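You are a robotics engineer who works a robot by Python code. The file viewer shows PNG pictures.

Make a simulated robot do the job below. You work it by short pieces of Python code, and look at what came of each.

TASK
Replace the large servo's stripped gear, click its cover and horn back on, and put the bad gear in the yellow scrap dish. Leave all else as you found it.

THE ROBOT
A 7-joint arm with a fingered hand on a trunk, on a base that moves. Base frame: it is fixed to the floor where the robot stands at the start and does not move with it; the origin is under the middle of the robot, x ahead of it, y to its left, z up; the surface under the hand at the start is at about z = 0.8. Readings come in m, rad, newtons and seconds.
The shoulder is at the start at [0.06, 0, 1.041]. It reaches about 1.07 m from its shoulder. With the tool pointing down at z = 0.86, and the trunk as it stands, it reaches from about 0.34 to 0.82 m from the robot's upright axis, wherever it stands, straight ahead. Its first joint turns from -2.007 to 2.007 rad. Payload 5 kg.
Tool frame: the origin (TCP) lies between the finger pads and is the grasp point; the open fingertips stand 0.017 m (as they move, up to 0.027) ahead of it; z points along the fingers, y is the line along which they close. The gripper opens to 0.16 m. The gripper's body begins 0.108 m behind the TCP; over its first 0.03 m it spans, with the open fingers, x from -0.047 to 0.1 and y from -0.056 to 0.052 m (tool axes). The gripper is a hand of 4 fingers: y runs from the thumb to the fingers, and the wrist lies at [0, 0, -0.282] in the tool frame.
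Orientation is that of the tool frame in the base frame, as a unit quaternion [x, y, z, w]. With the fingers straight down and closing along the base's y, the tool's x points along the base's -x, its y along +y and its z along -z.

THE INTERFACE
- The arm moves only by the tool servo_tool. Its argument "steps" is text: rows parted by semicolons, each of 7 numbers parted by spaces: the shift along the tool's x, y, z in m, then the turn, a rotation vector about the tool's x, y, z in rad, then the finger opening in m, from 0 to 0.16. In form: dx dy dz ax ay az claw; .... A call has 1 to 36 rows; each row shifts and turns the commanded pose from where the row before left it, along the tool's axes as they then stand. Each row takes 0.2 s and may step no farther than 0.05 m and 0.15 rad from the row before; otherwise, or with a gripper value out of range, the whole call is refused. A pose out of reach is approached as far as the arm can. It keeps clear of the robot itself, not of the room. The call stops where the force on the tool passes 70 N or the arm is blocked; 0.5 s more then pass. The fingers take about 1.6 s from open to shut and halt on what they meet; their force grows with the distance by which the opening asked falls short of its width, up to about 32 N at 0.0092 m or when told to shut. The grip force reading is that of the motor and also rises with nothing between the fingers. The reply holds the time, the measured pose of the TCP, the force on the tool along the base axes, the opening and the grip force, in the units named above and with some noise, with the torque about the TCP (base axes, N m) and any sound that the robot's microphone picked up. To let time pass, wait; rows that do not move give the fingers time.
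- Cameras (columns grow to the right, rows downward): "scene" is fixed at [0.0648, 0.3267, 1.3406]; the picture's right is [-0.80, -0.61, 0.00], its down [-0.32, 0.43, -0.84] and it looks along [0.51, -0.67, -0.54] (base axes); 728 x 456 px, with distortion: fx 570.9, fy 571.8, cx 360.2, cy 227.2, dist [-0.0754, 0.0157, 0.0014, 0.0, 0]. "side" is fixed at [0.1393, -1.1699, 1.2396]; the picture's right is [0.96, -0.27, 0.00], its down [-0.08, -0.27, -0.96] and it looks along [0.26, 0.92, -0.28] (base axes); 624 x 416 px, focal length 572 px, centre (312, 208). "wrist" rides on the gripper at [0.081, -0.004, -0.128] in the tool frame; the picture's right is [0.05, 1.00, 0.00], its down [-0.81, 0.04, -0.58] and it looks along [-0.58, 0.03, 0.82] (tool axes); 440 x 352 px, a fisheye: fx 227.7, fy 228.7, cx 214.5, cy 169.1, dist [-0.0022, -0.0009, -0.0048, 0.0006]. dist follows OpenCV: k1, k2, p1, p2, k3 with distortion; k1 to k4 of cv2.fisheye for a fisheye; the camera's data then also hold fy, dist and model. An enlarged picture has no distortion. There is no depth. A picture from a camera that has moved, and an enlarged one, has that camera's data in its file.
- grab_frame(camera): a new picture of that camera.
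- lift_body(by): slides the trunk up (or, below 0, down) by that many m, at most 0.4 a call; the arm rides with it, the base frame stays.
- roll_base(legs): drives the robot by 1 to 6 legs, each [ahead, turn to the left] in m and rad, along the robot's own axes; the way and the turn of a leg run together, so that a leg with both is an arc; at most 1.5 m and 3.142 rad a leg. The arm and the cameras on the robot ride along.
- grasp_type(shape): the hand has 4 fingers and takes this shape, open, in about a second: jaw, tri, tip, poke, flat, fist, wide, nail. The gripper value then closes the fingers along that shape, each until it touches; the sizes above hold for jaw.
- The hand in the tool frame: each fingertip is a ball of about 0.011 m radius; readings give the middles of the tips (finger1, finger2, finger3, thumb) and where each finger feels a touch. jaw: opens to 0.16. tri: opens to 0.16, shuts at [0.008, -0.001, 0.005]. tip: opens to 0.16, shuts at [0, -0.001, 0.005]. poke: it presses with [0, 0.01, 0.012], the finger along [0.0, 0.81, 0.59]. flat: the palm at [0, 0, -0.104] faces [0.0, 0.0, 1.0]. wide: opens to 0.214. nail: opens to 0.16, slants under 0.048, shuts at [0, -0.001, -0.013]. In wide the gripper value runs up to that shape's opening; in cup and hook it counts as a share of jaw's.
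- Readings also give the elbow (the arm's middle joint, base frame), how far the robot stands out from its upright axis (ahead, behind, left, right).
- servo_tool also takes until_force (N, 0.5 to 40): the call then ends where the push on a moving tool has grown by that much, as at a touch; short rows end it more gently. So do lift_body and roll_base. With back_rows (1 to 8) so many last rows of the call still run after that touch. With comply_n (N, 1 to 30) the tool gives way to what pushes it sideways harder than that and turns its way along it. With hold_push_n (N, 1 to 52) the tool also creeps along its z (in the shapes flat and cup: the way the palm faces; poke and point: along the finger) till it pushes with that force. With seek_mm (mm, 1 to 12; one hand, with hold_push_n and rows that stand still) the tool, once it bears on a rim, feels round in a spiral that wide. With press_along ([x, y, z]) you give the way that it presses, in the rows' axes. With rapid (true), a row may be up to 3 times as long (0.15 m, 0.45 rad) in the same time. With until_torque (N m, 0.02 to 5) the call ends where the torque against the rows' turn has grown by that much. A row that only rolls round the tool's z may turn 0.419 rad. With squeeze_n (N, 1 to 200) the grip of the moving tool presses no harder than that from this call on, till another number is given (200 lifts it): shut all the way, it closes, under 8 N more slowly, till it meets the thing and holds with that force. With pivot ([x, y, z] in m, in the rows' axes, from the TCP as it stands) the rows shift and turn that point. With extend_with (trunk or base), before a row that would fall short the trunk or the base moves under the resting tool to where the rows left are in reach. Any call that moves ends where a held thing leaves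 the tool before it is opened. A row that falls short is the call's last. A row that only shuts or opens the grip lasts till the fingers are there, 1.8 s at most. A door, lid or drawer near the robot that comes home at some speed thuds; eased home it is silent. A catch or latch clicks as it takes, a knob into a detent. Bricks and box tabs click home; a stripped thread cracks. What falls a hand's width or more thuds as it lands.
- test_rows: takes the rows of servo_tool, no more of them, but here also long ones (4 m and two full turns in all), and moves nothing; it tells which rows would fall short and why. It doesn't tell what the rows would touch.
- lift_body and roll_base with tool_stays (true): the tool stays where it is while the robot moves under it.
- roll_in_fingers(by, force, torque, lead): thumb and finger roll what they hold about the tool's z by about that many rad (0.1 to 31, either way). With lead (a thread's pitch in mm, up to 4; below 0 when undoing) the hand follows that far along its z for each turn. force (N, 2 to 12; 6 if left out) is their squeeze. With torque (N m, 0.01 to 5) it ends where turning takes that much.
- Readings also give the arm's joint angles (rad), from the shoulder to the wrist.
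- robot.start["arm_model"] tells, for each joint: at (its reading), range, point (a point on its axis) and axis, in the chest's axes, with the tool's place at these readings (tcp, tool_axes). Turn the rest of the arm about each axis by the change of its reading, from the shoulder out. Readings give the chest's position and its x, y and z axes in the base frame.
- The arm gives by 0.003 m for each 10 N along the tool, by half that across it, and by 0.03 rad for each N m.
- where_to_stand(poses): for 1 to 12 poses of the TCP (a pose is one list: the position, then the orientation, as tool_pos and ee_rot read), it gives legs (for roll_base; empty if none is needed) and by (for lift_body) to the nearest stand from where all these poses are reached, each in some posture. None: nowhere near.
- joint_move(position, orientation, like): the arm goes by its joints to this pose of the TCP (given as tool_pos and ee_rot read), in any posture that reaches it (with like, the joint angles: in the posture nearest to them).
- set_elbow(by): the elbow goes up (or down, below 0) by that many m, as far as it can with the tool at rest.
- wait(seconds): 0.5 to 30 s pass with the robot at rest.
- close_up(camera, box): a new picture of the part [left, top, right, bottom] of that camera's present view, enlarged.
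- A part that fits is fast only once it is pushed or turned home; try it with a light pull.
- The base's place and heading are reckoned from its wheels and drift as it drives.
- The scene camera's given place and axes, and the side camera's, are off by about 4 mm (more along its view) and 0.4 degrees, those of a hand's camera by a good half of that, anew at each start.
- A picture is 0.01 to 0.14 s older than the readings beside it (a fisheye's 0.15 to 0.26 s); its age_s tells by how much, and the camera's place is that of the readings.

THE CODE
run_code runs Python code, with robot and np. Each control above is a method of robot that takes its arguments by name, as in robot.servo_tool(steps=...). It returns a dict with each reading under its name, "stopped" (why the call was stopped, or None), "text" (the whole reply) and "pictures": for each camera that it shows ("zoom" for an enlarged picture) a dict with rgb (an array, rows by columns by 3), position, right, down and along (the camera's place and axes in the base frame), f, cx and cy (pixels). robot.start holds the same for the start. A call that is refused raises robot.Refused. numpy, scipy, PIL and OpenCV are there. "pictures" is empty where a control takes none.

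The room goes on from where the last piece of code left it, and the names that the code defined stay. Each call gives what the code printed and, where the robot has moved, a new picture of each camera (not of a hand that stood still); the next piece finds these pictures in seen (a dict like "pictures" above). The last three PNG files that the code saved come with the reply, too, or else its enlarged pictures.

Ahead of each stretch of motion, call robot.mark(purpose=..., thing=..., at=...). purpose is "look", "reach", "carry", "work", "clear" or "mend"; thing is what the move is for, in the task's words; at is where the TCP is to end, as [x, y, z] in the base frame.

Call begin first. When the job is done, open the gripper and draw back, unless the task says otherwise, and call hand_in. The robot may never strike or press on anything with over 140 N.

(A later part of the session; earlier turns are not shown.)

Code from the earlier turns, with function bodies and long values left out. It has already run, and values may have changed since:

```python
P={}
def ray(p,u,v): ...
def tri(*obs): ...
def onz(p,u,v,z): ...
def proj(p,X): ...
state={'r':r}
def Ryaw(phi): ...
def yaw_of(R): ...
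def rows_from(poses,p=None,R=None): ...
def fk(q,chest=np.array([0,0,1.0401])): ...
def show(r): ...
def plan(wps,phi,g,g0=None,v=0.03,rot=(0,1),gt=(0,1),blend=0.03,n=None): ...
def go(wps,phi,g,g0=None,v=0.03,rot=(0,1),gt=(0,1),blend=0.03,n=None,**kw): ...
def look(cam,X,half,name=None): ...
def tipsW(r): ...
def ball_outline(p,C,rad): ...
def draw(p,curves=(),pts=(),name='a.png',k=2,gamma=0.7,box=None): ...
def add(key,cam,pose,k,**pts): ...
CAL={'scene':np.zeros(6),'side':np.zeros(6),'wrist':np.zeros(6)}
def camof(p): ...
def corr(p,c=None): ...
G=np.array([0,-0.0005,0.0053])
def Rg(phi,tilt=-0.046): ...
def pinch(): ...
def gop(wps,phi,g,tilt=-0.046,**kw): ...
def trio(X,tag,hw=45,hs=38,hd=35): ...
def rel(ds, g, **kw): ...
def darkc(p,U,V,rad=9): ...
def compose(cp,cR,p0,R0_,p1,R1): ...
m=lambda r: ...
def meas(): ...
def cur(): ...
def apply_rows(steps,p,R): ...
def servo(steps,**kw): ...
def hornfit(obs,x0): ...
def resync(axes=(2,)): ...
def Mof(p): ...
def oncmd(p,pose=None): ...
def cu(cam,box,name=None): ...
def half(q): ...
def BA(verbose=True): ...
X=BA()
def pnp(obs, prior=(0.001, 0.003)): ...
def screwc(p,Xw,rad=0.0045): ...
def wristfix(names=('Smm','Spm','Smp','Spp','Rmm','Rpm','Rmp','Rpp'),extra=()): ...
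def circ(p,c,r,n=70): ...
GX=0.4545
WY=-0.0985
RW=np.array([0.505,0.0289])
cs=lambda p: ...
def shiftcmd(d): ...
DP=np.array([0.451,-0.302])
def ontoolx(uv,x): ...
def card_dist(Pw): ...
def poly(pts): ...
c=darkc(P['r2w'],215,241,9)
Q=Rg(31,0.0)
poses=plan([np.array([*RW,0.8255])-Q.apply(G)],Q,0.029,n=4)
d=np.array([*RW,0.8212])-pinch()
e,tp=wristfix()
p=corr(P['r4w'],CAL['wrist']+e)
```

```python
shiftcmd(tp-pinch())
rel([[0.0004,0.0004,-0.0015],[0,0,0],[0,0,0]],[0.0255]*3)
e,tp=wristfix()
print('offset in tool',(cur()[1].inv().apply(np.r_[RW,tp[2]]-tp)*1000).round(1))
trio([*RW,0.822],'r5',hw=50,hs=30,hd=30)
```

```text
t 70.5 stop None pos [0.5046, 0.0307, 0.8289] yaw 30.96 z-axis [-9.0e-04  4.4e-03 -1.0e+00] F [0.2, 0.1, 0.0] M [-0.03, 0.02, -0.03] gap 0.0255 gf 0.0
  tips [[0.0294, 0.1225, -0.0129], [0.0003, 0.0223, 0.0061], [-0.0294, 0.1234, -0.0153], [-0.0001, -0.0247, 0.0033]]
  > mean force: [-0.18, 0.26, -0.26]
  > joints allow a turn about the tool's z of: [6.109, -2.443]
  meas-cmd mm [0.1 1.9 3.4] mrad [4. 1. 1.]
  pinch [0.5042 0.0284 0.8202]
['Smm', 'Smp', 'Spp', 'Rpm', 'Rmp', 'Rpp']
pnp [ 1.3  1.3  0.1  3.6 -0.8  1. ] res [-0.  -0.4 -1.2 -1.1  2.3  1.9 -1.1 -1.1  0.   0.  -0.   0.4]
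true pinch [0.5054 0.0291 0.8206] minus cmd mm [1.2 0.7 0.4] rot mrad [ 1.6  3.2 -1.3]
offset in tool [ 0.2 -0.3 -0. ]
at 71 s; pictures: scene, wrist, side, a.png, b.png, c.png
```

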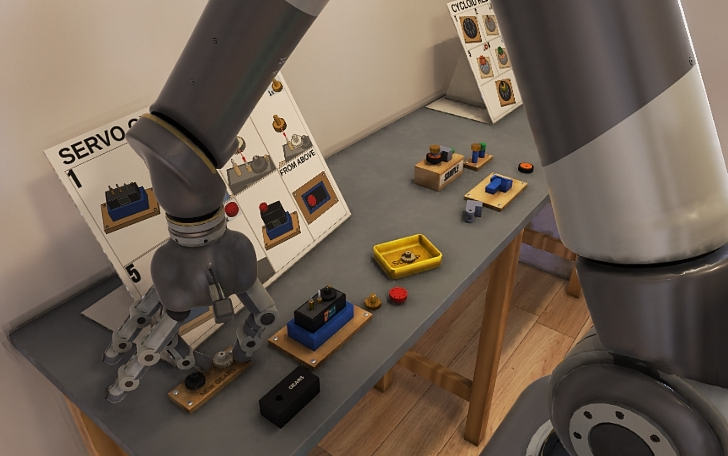

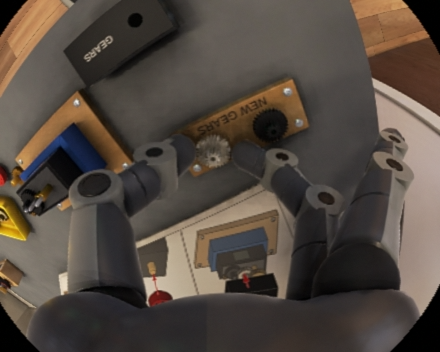

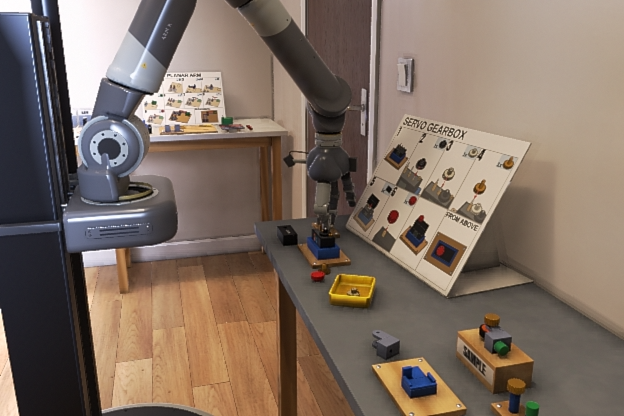

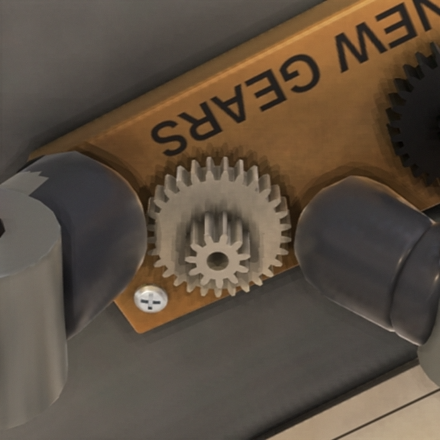

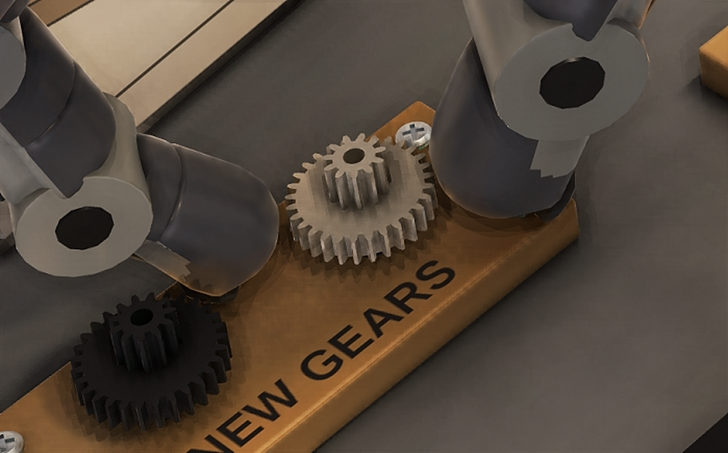

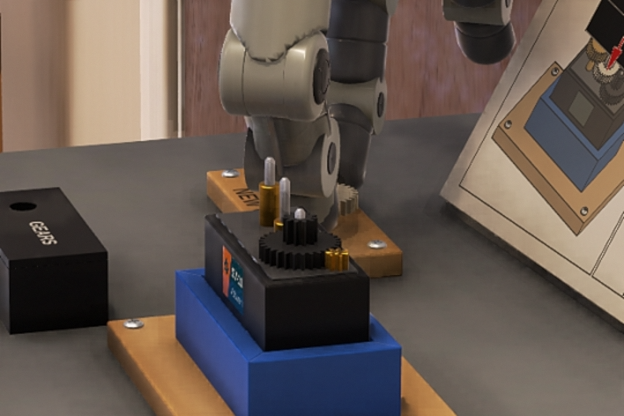

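```python
shiftcmd(tp-pinch())
rel([[0,0,-0.0008],[0,0,0],[0,0,0],[0,0,0]],[0.022,0,0,0],squeeze_n=6)
trio([*RW,0.822],'r6',hw=40,hs=26,hd=30)
```

```text
t 72.2 stop None pos [0.5028, 0.0297, 0.8293] yaw 30.96 z-axis [-9.0e-04  4.4e-03 -1.0e+00] F [-0.9, -1.0, 0.9] M [0.02, 0.02, 0.03] gap 0.0215 gf 6.4
  tips [[0.0297, 0.1067, -0.0009], [0.0002, 0.0187, 0.0051], [-0.0305, 0.102, 0.0018], [-0.0002, -0.0216, 0.004]]
  > mean force: [-0.65, -0.32, 0.19]
  > touch: [-, [-0.002, 0.0101, 0.0062], -, [-0.0017, -0.0121, 0.006]]
  > joints allow a turn about the tool's z of: [6.109, -2.443]
  meas-cmd mm [-2.8  0.2  4.2] mrad [4. 1. 1.]
  pinch [0.5054 0.0291 0.8198]
at 72 s; pictures: scene, wrist, side, a.png, b.png, c.png
```

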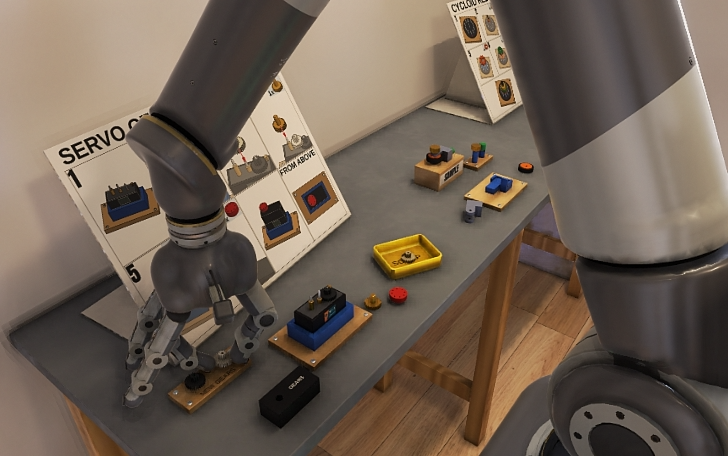

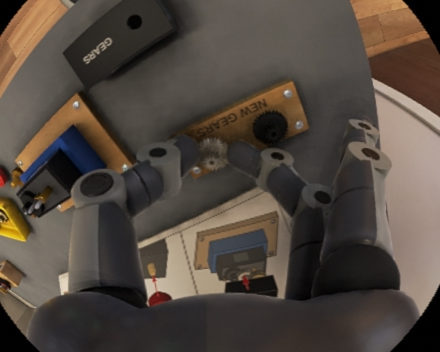

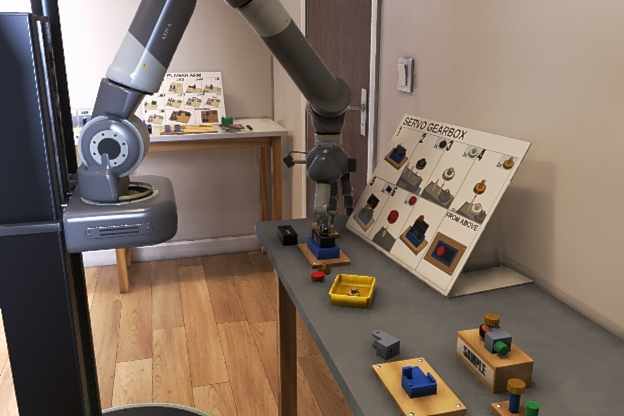

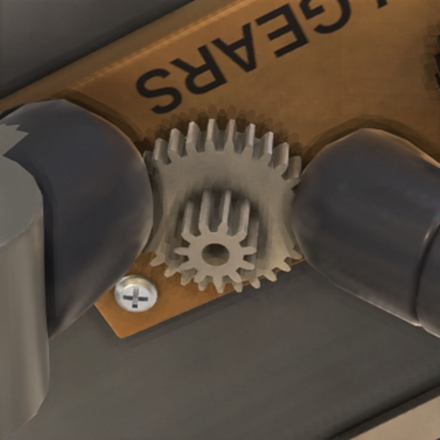

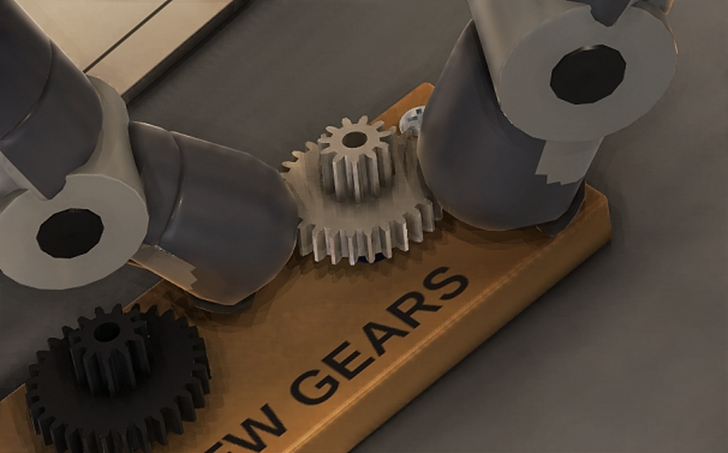

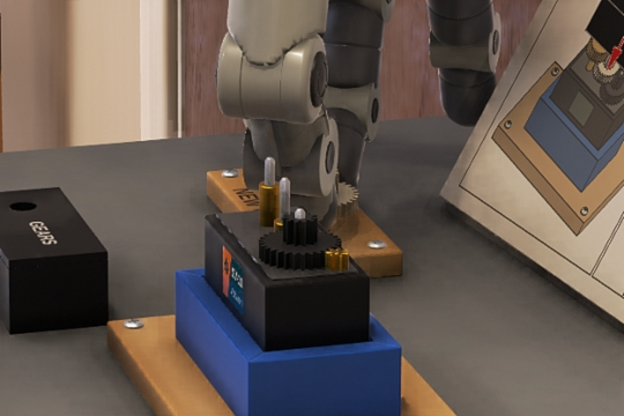

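```python
robot.mark(purpose='carry',thing='new white gear',at=[GX,WY,0.868])
rel([[0,0,0.001],[0,0,0.002],[0,0,0.002]],0,until_force=6)
trio([*RW,0.826],'r7',hw=40,hs=26,hd=30)
for k in ('r6w','r7w'):
    p=P[k];print(k,p['cx'],p['cy'],p['f'])
```

```text
t 73.3 stop None pos [0.5033, 0.0308, 0.833] yaw 30.96 z-axis [-9.0e-04  4.4e-03 -1.0e+00] F [-0.6, -0.4, 2.8] M [0.01, 0.0, 0.02] gap 0.0177 gf 5.1
  tips [[0.0305, 0.1061, 0.0], [0.001, 0.0143, 0.0045], [-0.0294, 0.0976, 0.0032], [0.0004, -0.0184, 0.0027]]
  > touch: [-, [-0.0012, 0.009, 0.0126], -, [-0.0019, -0.0126, 0.0127]]
  > joints allow a turn about the tool's z of: [6.109, -2.443]
  meas-cmd mm [-2.3  1.3  2.9] mrad [4. 1. 1.]
  pinch [0.5054 0.0291 0.8248]
r6w 228.2 287.0 1215.4
r7w 217.0 298.3 1215.4
at 73 s; pictures: scene, wrist, side, a.png, b.png, c.png
```

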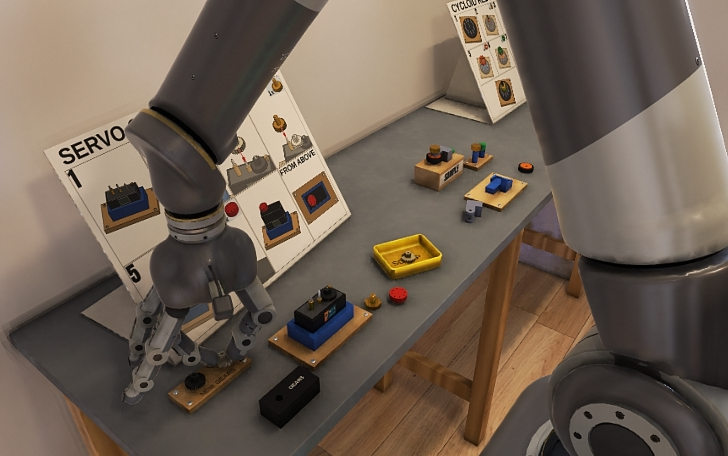

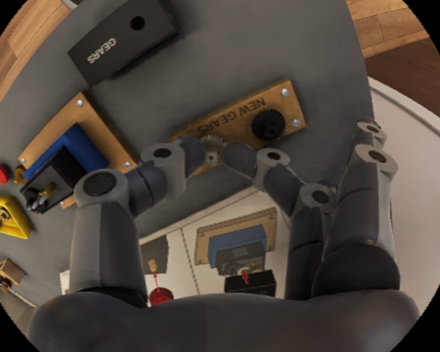

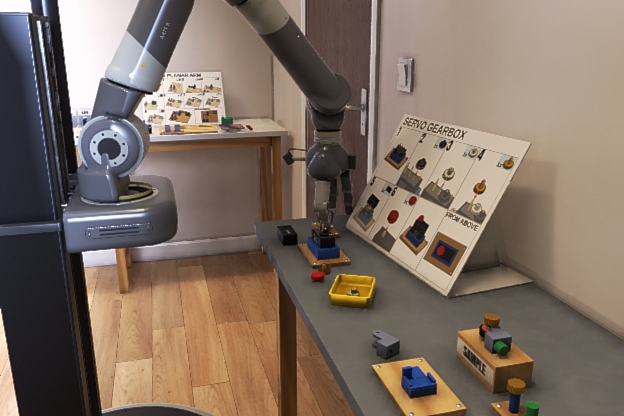

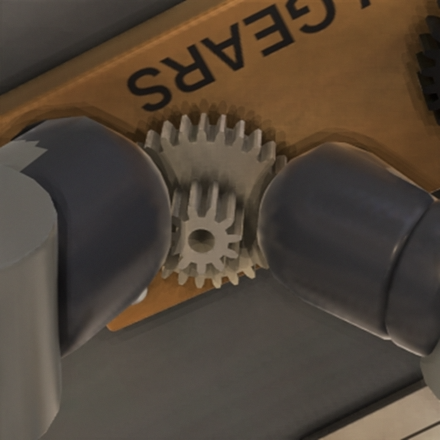

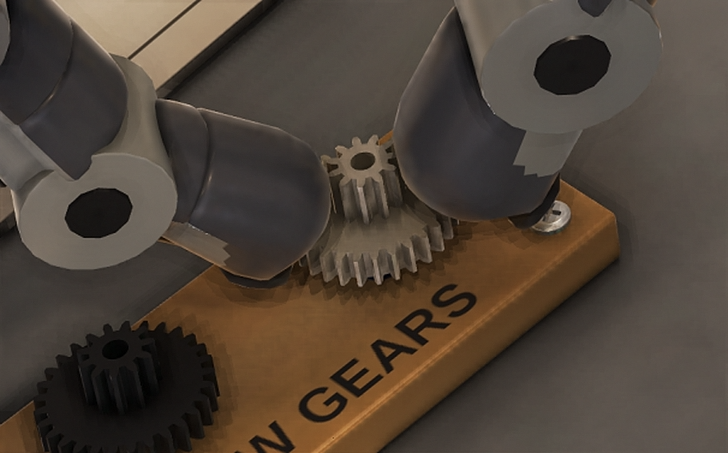

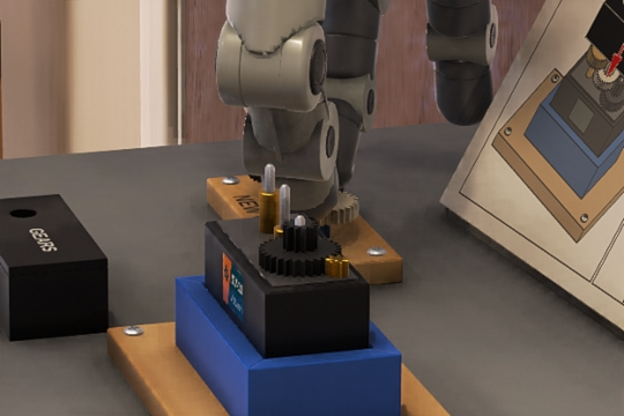

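```python
robot.mark(purpose='mend',thing='new white gear',at=[*RW,0.824])
rel([[0,0,0]]*4,0.013)
for k in('r5s','r6s','r7s'):
    p=corr(P[k]);print(k,proj(p,X['Wn']).round(1),proj(p,X['Bn']).round(1))
```

```text
t 74.6 stop None pos [0.5037, 0.0299, 0.8362] yaw 30.96 z-axis [-9.0e-04  4.4e-03 -1.0e+00] F [-1.9, 2.0, 4.8] M [0.06, 0.02, 0.0] gap 0.0118 gf 1.5
  tips [[0.0305, 0.1108, -0.0045], [-0.0011, 0.013, 0.0049], [-0.0294, 0.1025, 0.0014], [0.0001, -0.0161, 0.0031]]
  > mean force: [-0.5, 0.78, 3.68]
  > touch: [-, [-0.0006, 0.0094, 0.0135], -, [-0.0018, -0.0111, 0.0126]]
  > joints allow a turn about the tool's z of: [6.109, -2.443]
  meas-cmd mm [-1.9  0.4  6.1] mrad [4. 1. 1.]
  pinch [0.5054 0.0291 0.8248]
r5s [355.3 155.2] [141.6 316.3]
r6s [353.7 144.6] [107.  330.5]
r7s [361.9 161.9] [115.2 347.8]
at 75 s; pictures: scene, wrist, side
```

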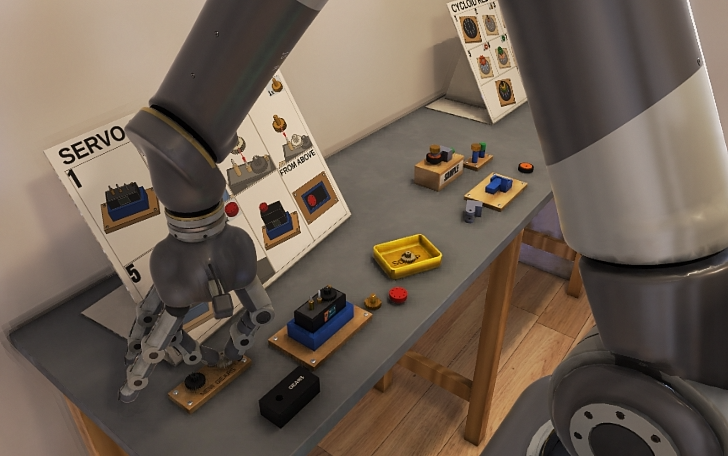

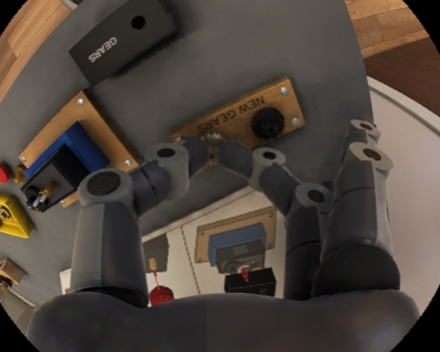

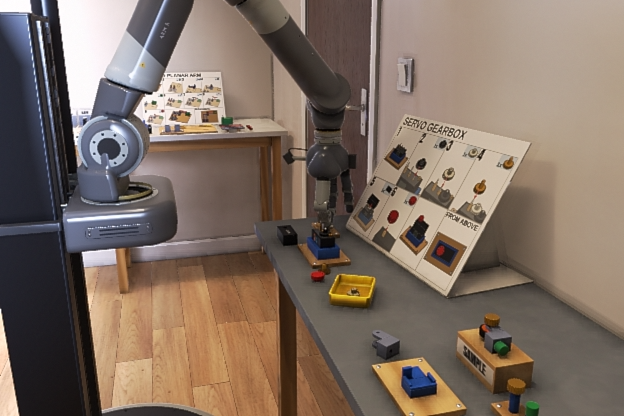

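```python
Q0=cur()[1];Q=Rg(-72)
pre=[(cur()[0]+[0,0,z],Q0,g) for z,g in((0.001,0.018),(0.003,0.024),(0.008,0.031),(0.016,0.031))]
sv=state['cmd'];state['cmd']=(pre[-1][0],Q0)
path=[]
n=17
for k in range(1,n+1):
    t=k/n;s=0.6*t+0.4*(3*t*t-2*t**3)
    z=0.8408+0.018*np.sin(np.pi*min(1,t*1.0))**0.7+ (0.848-0.8408)*t
    R=Rg(31+(-72-31)*s,-0.046*s);path.append((np.array([*RW,z])-R.apply(G),R,0.031))
for z in(0.841,0.834,0.829,0.827,0.827,0.827):path.append((np.array([*RW,z])-Q.apply(G),Q,0.031))
state['cmd']=sv
steps=rows_from(pre+path)
t_=robot.test_rows(steps=steps);print(t_['text'])
if 'every row' in t_['text']:
    servo(steps);print(state['r']['joint angles'],state['r']['elbow'])
    e,tp=wristfix()
    print('offset in tool',(cur()[1].inv().apply(np.r_[RW,tp[2]]-tp)*1000).round(1))
    trio([*RW,0.822],'r8',hw=50,hs=36,hd=30)
```

```text
every row is in reach
fingertips at the last pose, as now bent (base frame): [[0.389, 0.036, 0.845], [0.491, 0.034, 0.832], [0.415, 0.09, 0.84], [0.518, 0.025, 0.832]]
t 80.2 stop None pos [0.5032, 0.0291, 0.8351] yaw -71.93 z-axis [-0.0445  0.0171 -0.9989] F [0.3, 0.3, 1.4] M [0.01, 0.03, 0.0] gap 0.0302 gf 0.0
  tips [[0.0301, 0.1243, -0.0143], [-0.0001, 0.0268, 0.0069], [-0.0295, 0.125, -0.0155], [-0.0001, -0.0281, 0.0037]]
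  > mean force: [0.19, -0.09, -0.33]
  > joints allow a turn about the tool's z of: [6.283, -0.524]
  meas-cmd mm [-1.5  0.1  2.8] mrad [ 3.  1. -1.]
[0.398, 0.398, 0.52, 2.084, -0.483, 0.894, -2.787] [0.2342, -0.0516, 1.3816]
['Smp', 'Spp', 'Rmm', 'Rpm', 'Rmp']
pnp [1.5 2.5 1.  3.3 0.6 2.7] res [ 0.5  0.5 -0.5 -0.1  0.3 -0.1 -0.3  0.3  0.1 -0.4]
true pinch [0.504  0.0314 0.8274] minus cmd mm [-1.   2.5  0.4] rot mrad [-2.7  2.9 -1.6]
offset in tool [ 2.1 -1.7 -0.1]
at 80 s; pictures: scene, wrist, side, a.png, b.png, c.png
```

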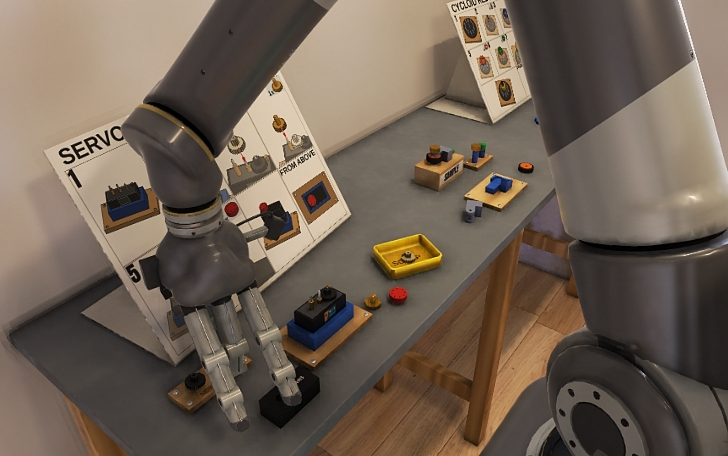

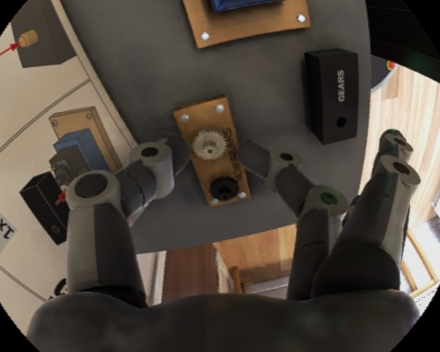

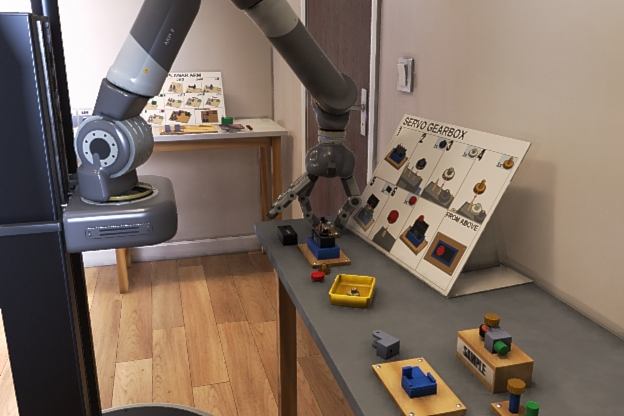

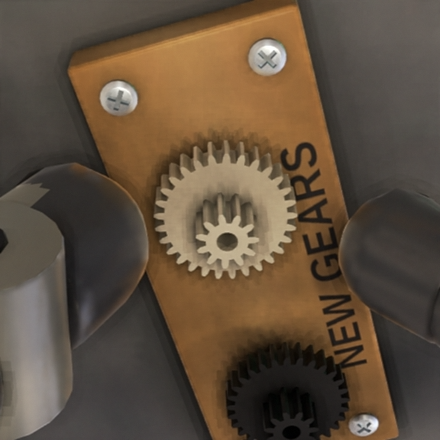

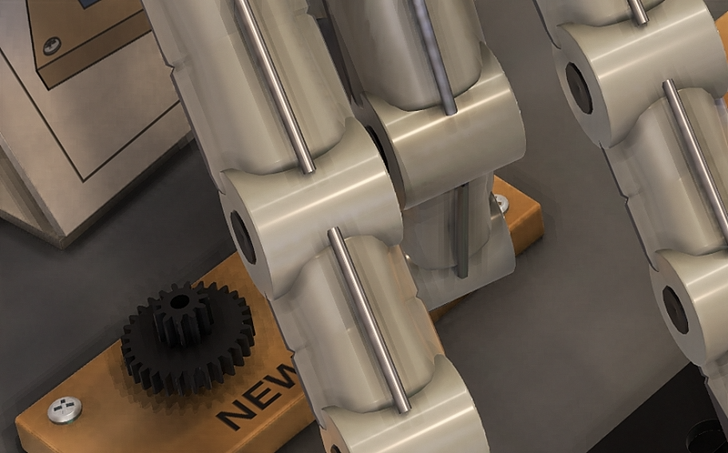

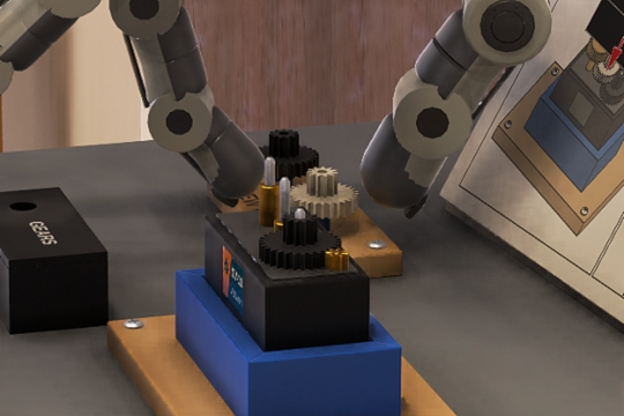

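```python
shiftcmd(tp-pinch())
def off(C,tp):return (cur()[1].inv().apply(np.r_[C[:2],tp[2]]-tp)*1000).round(1)
d=np.array([0.0008,-0.001,0.8172-tp[2]])
rel([d*0.4,d*0.35,d*0.25,[0,0,0],[0,0,0]],0.027)
e,tp=wristfix();print('offset in tool',off(RW,tp))
trio([*RW,0.822],'r9',hw=50,hs=36,hd=22)
```

```text
t 81.5 stop None pos [0.5051, 0.029, 0.8256] yaw -71.87 z-axis [-0.0413  0.0195 -0.999 ] F [0.0, 0.3, 0.1] M [-0.01, -0.05, 0.03] gap 0.027 gf 0.1
  tips [[0.0301, 0.1243, -0.0143], [0.0005, 0.0243, 0.006], [-0.0295, 0.1229, -0.0132], [0.0002, -0.0259, 0.0043]]
  > mean force: [-0.1, -0.06, 0.18]
  > joints allow a turn about the tool's z of: [6.283, -0.524]
  meas-cmd mm [ 0.5 -1.5  3.1] mrad [ 5. -2. -3.]
  pinch [0.5048 0.0304 0.8172]
['Smp', 'Spp', 'Rmm', 'Rpm', 'Rmp']
pnp [-0.7  1.5 -0.2  3.8 -0.4  0.8] res [ 0.5  0.7 -0.5 -0.4 -0.1  0.3 -0.2 -0.   0.5 -0.4]
true pinch [0.5058 0.0307 0.8178] minus cmd mm [1.  0.3 0.6] rot mrad [-3.7  1.1 -0.7]
offset in tool [2.  0.2 0. ]
at 82 s; pictures: scene, wrist, side, a.png, b.png, c.png
```

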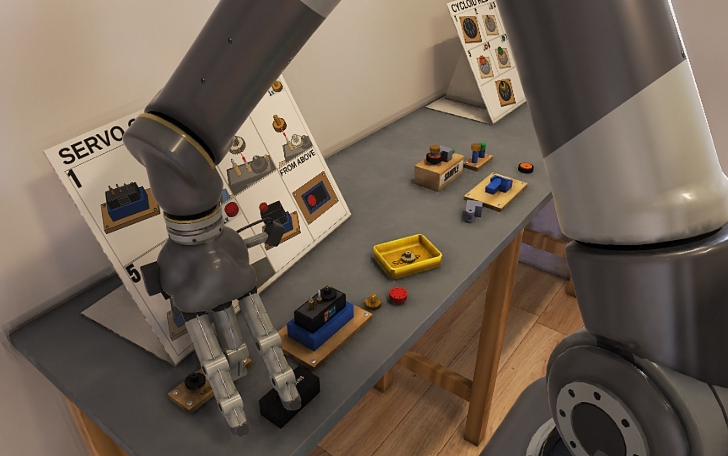

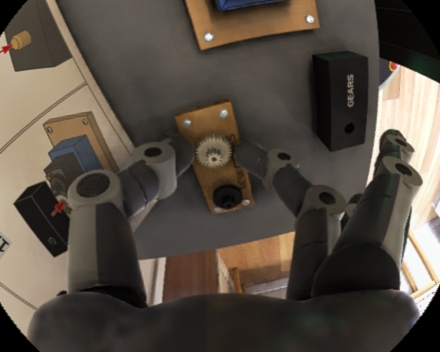

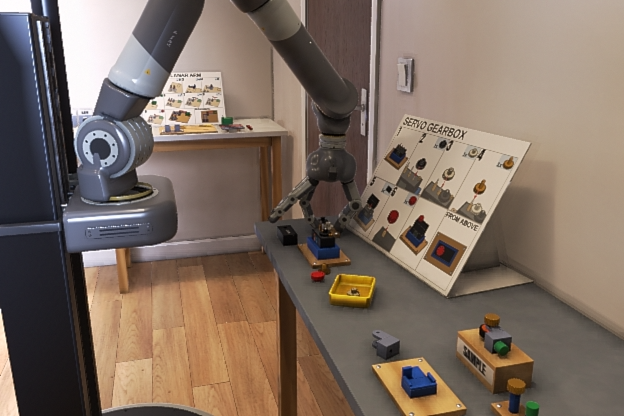

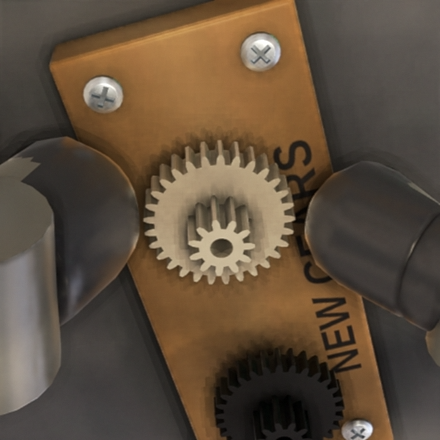

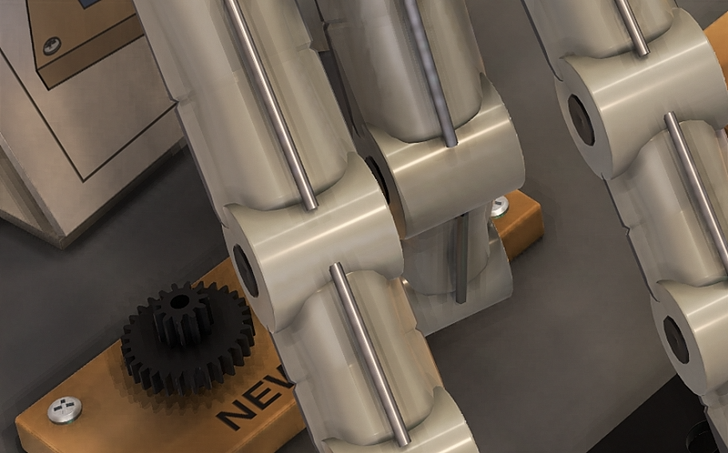

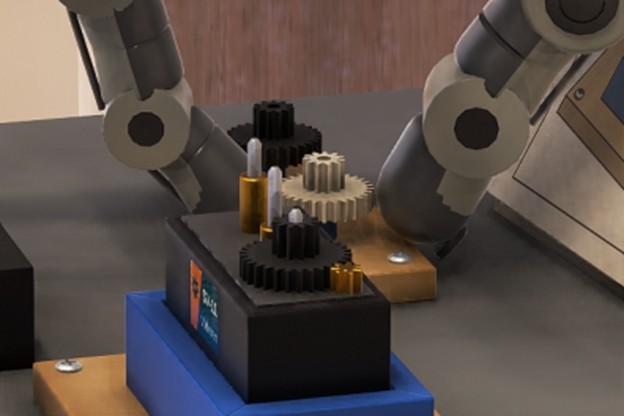

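```python
shiftcmd(tp-pinch())
rel([[-0.0001,-0.0008,-0.001],[0,0,0],[0,0,0],[0,0,0],[0,0,0],[0,0,0]],[0.0235,0.0235,0.014,0.014,0.014,0.014],squeeze_n=7)
e,tp=wristfix();print('offset in tool',off(RW,tp))
trio([*RW,0.822],'r10',hw=40,hs=36,hd=22)
```

```text
t 83.3 stop None pos [0.5043, 0.0293, 0.8262] yaw -72.09 z-axis [-0.0525  0.0212 -0.9984] F [1.3, 1.1, 4.9] M [0.04, 0.39, -0.01] gap 0.0232 gf 6.8
  tips [[0.0302, 0.1067, -0.0014], [0.0002, 0.0179, 0.0045], [-0.0296, 0.1039, 0.0008], [0.0001, -0.0228, 0.0031]]
  > mean force: [-0.7, 1.03, 3.46]
  > touch: [[0.0294, 0.1063, 0.0067], [-0.0001, 0.01, 0.0033], -, [0.0015, -0.0177, 0.0095]]
  > joints allow a turn about the tool's z of: [6.283, -0.524]
  meas-cmd mm [-1.2 -0.7  4.1] mrad [7. 9. 1.]
  pinch [0.5057 0.0299 0.8168]
['Smp', 'Spp', 'Rmm', 'Rpm', 'Rmp']
pnp [ 0.4  1.7 -1.1  6.   2.   2. ] res [ 0.9  0.6 -0.5 -0.1 -0.8 -0.5  0.4  0.5  0.3 -0.3]
true pinch [0.505  0.0301 0.8182] minus cmd mm [-0.6  0.1  1.4] rot mrad [-5.1  4.2 -0.2]
offset in tool [ 1.1 -0.3 -0. ]
at 83 s; pictures: scene, wrist, side, a.png, b.png, c.png
```

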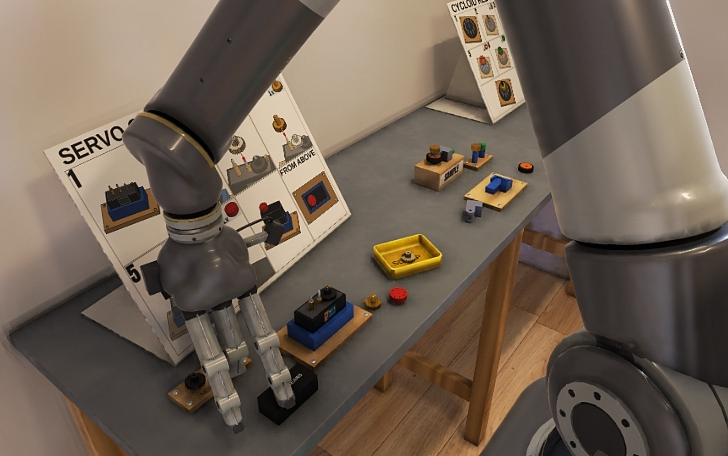

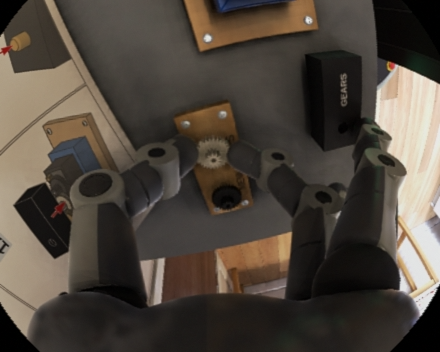

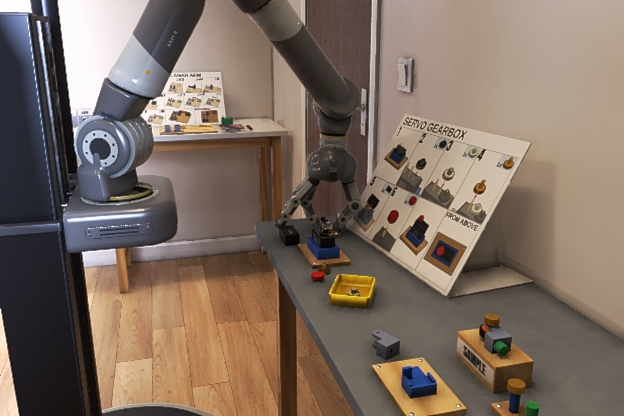

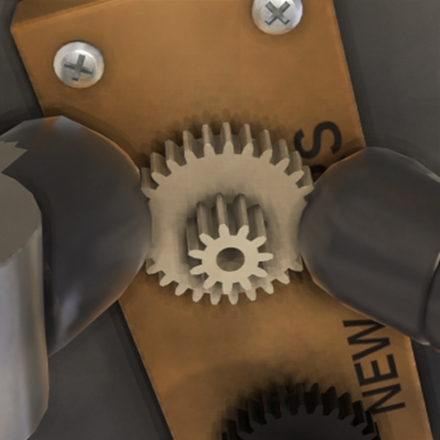

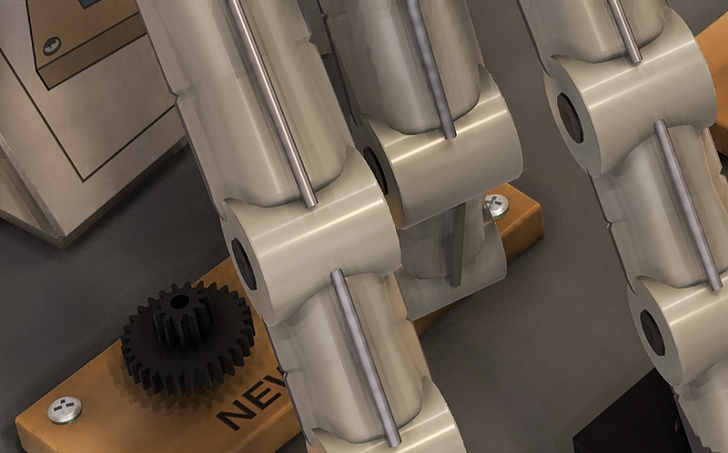

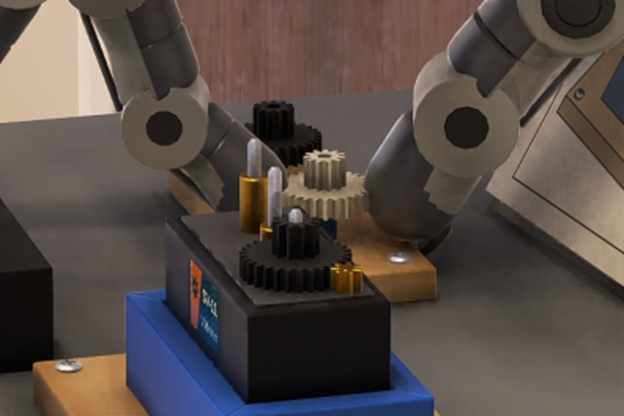

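```python
robot.mark(purpose='carry',thing='new white gear',at=[GX,WY,0.868])
rel([[0,0,0.003],[0,0,0.004],[0,0,0.004],[0,0,0.004],[0,0,0.004],[0,0,0.003]],0.014)
trio([*RW,0.84],'r11',hw=40,hs=50,hd=26)
```

```text
t 84.9 stop None pos [0.503, 0.0281, 0.8472] yaw -71.78 z-axis [-0.0413  0.0195 -0.999 ] F [0.8, 0.1, -0.4] M [0.0, -0.03, -0.02] gap 0.021 gf 3.5
  tips [[0.0302, 0.1095, -0.0034], [-0.0005, 0.019, 0.0059], [-0.0303, 0.1093, -0.004], [0.0, -0.023, 0.0039]]
  > touch: [-, [0.0004, 0.01, 0.006], -, [0.0, -0.0108, 0.0045]]
  > joints allow a turn about the tool's z of: [6.283, -0.524]
  meas-cmd mm [-2.5 -1.9  3. ] mrad [ 5. -2. -4.]
  pinch [0.5057 0.0299 0.8388]
at 85 s; pictures: scene, wrist, side, a.png, b.png, c.png
```

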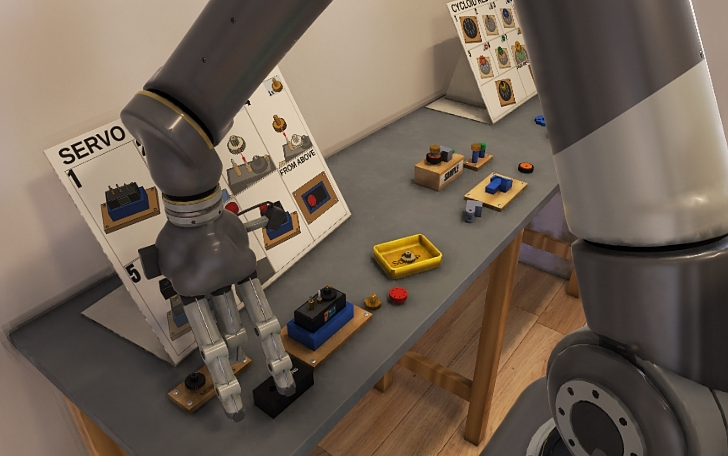

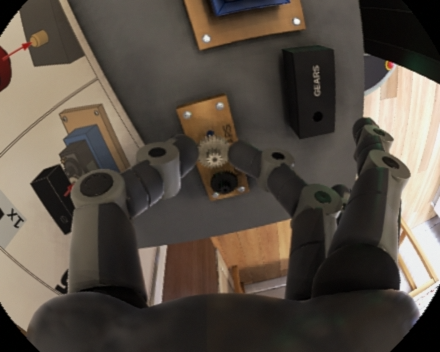

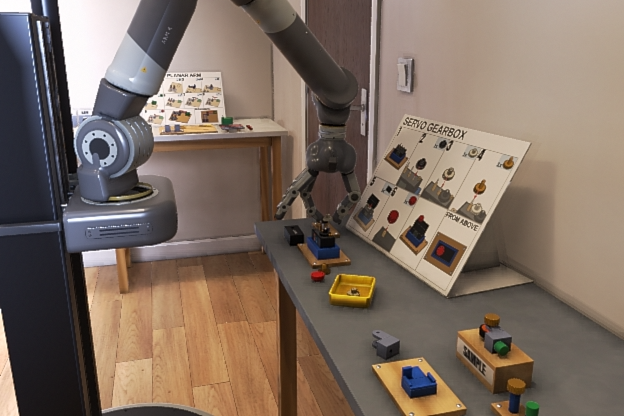

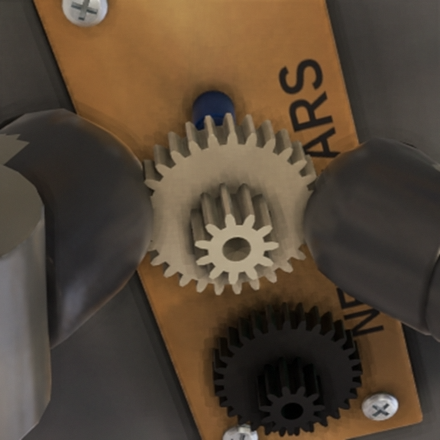

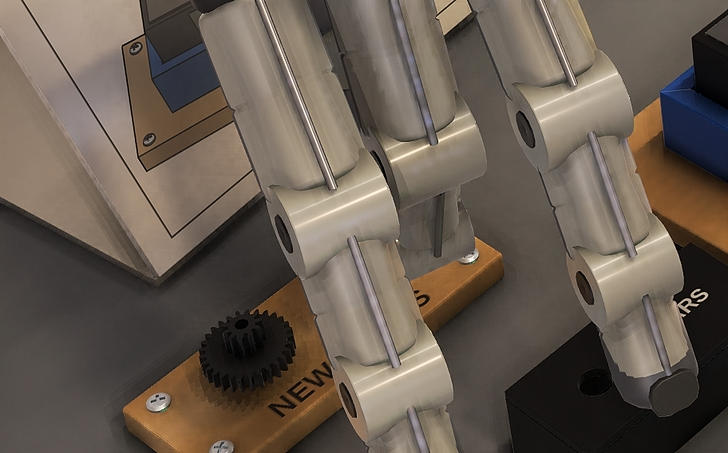

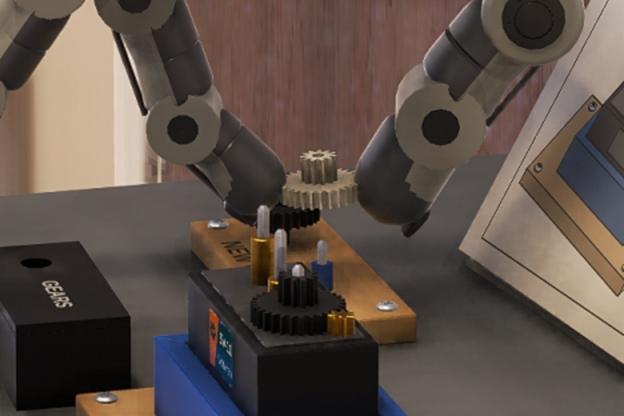

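```python
def turnpath(p0,p1,phi0,phi1,n,g,zb=0.0,tilt=-0.046,ease=0.4):
    out=[]
    for k in range(1,n+1):
        t=k/n;s=(1-ease)*t+ease*(3*t*t-2*t**3)
        R=Rg(phi0+(phi1-phi0)*s,tilt);q=np.array(p0)+(np.array(p1)-p0)*s+[0,0,zb*np.sin(np.pi*s)]
        out.append((q-R.apply(G),R,g))
    return out
shiftcmd([-0.0006,0,0.0005])
servo(rows_from(turnpath(pinch(),[0.497,0.024,0.875],-72,-55,4,0.014,ease=0.0)))
P['r12w']=look('wrist',pinch(),40,'a.png')
for k in('r11w','r12w'):
    p=P[k];print(k,p['cx'],p['cy'],p['f'])
```

```text
t 86.2 stop None pos [0.4957, 0.021, 0.8832] yaw -55.02 z-axis [-0.038   0.0253 -0.999 ] F [0.1, -0.1, -0.6] M [-0.01, 0.02, 0.02] gap 0.0202 gf 2.4
  tips [[0.0297, 0.0977, 0.0031], [-0.0005, 0.019, 0.0059], [-0.0301, 0.097, 0.0031], [-0.0002, -0.0222, 0.0035]]
  > touch: [-, [0.0005, 0.0109, 0.0063], -, [0.0001, -0.011, 0.0051]]
  > joints allow a turn about the tool's z of: [5.934, -0.873]
  meas-cmd mm [-1.1 -3.2  2.9] mrad [-1.  0.  0.]
r11w 233.8 297.9 1215.4
r12w 217.0 298.3 1215.4
at 86 s; pictures: scene, wrist, side, a.png
```

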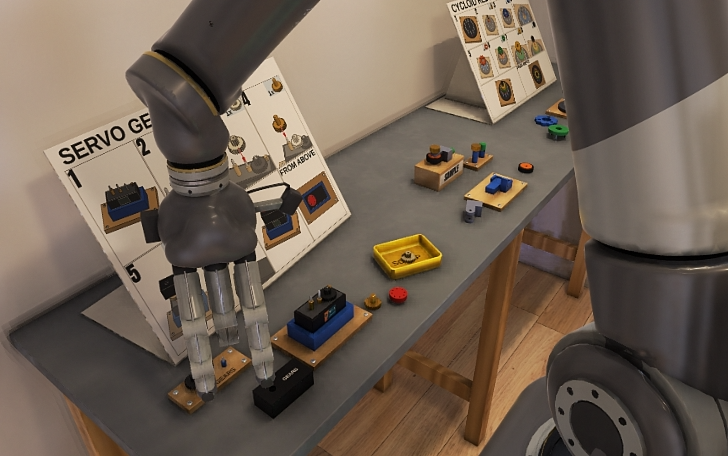

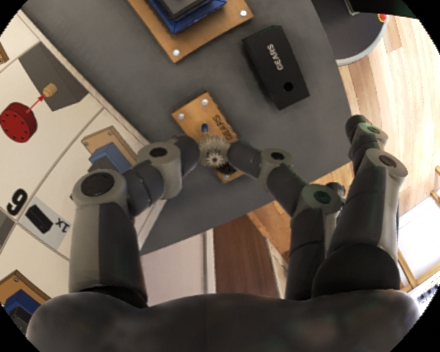

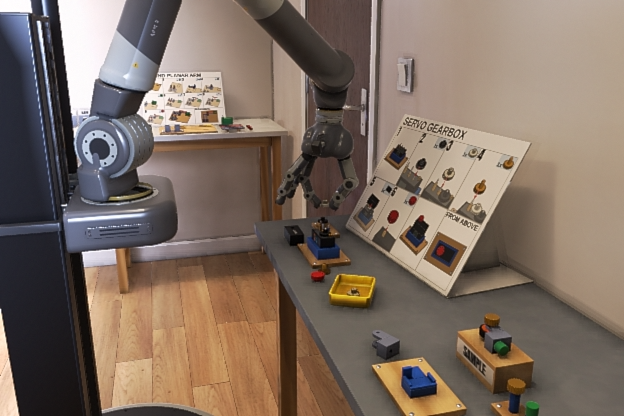

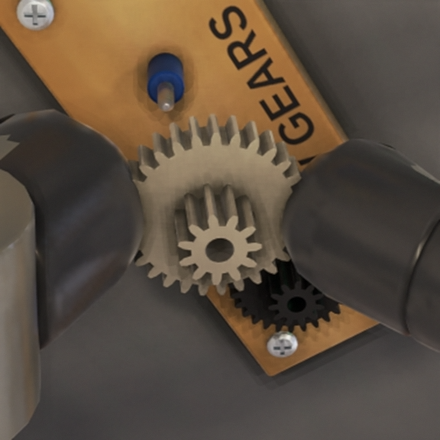

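```python
path=turnpath(pinch(),[GX,WY,0.897],-55,90,21,0.014,zb=0.02,ease=0.25)
Q=Rg(90)
for z in(0.891,0.886,0.884,0.884,0.884):path.append((np.array([GX,WY,z])-Q.apply(G),Q,0.014))
servo(rows_from(path))
e,tp=wristfix()
P['n1w']=look('wrist',pinch()-[0,0,0.004],36);P['n1s']=look('scene',[GX,WY,0.875],28);P['n1d']=look('side',[GX,WY,0.877],17)
draw(P['n1w'],name='a.png',gamma=0.6);draw(P['n1s'],name='b.png',gamma=0.6);draw(P['n1d'],name='c.png',gamma=0.6)
```

```text
t 91.7 stop None pos [0.4538, -0.1005, 0.8913] yaw 89.84 z-axis [ 0.0467 -0.0013 -0.9989] F [-1.0, 0.1, -0.5] M [0.03, -0.01, -0.02] gap 0.0187 gf 3.5
  tips [[0.0304, 0.1077, -0.0031], [-0.0005, 0.019, 0.0059], [-0.0297, 0.1095, -0.0029], [-0.0002, -0.0222, 0.0035]]
  > mean force: [0.0, 0.15, 0.36]
  > touch: [-, [0.0004, 0.0109, 0.0059], -, [-0.0004, -0.0121, 0.0044]]
  > joints allow a turn about the tool's z of: [3.491, -2.618]
  meas-cmd mm [-0.9 -2.   2. ] mrad [-1. -1.  3.]
['Smp', 'Spp']
pnp [-0.2  1.7  0.6 -3.5  0.1 -0.8] res [-0.   0.1  0.  -0. ]
true pinch [ 0.4544 -0.1008  0.8848] minus cmd mm [-0.1 -2.3  0.8] rot mrad [-3.5  0.2  0.6]
at 92 s; pictures: scene, wrist, side, a.png, b.png, c.png
```

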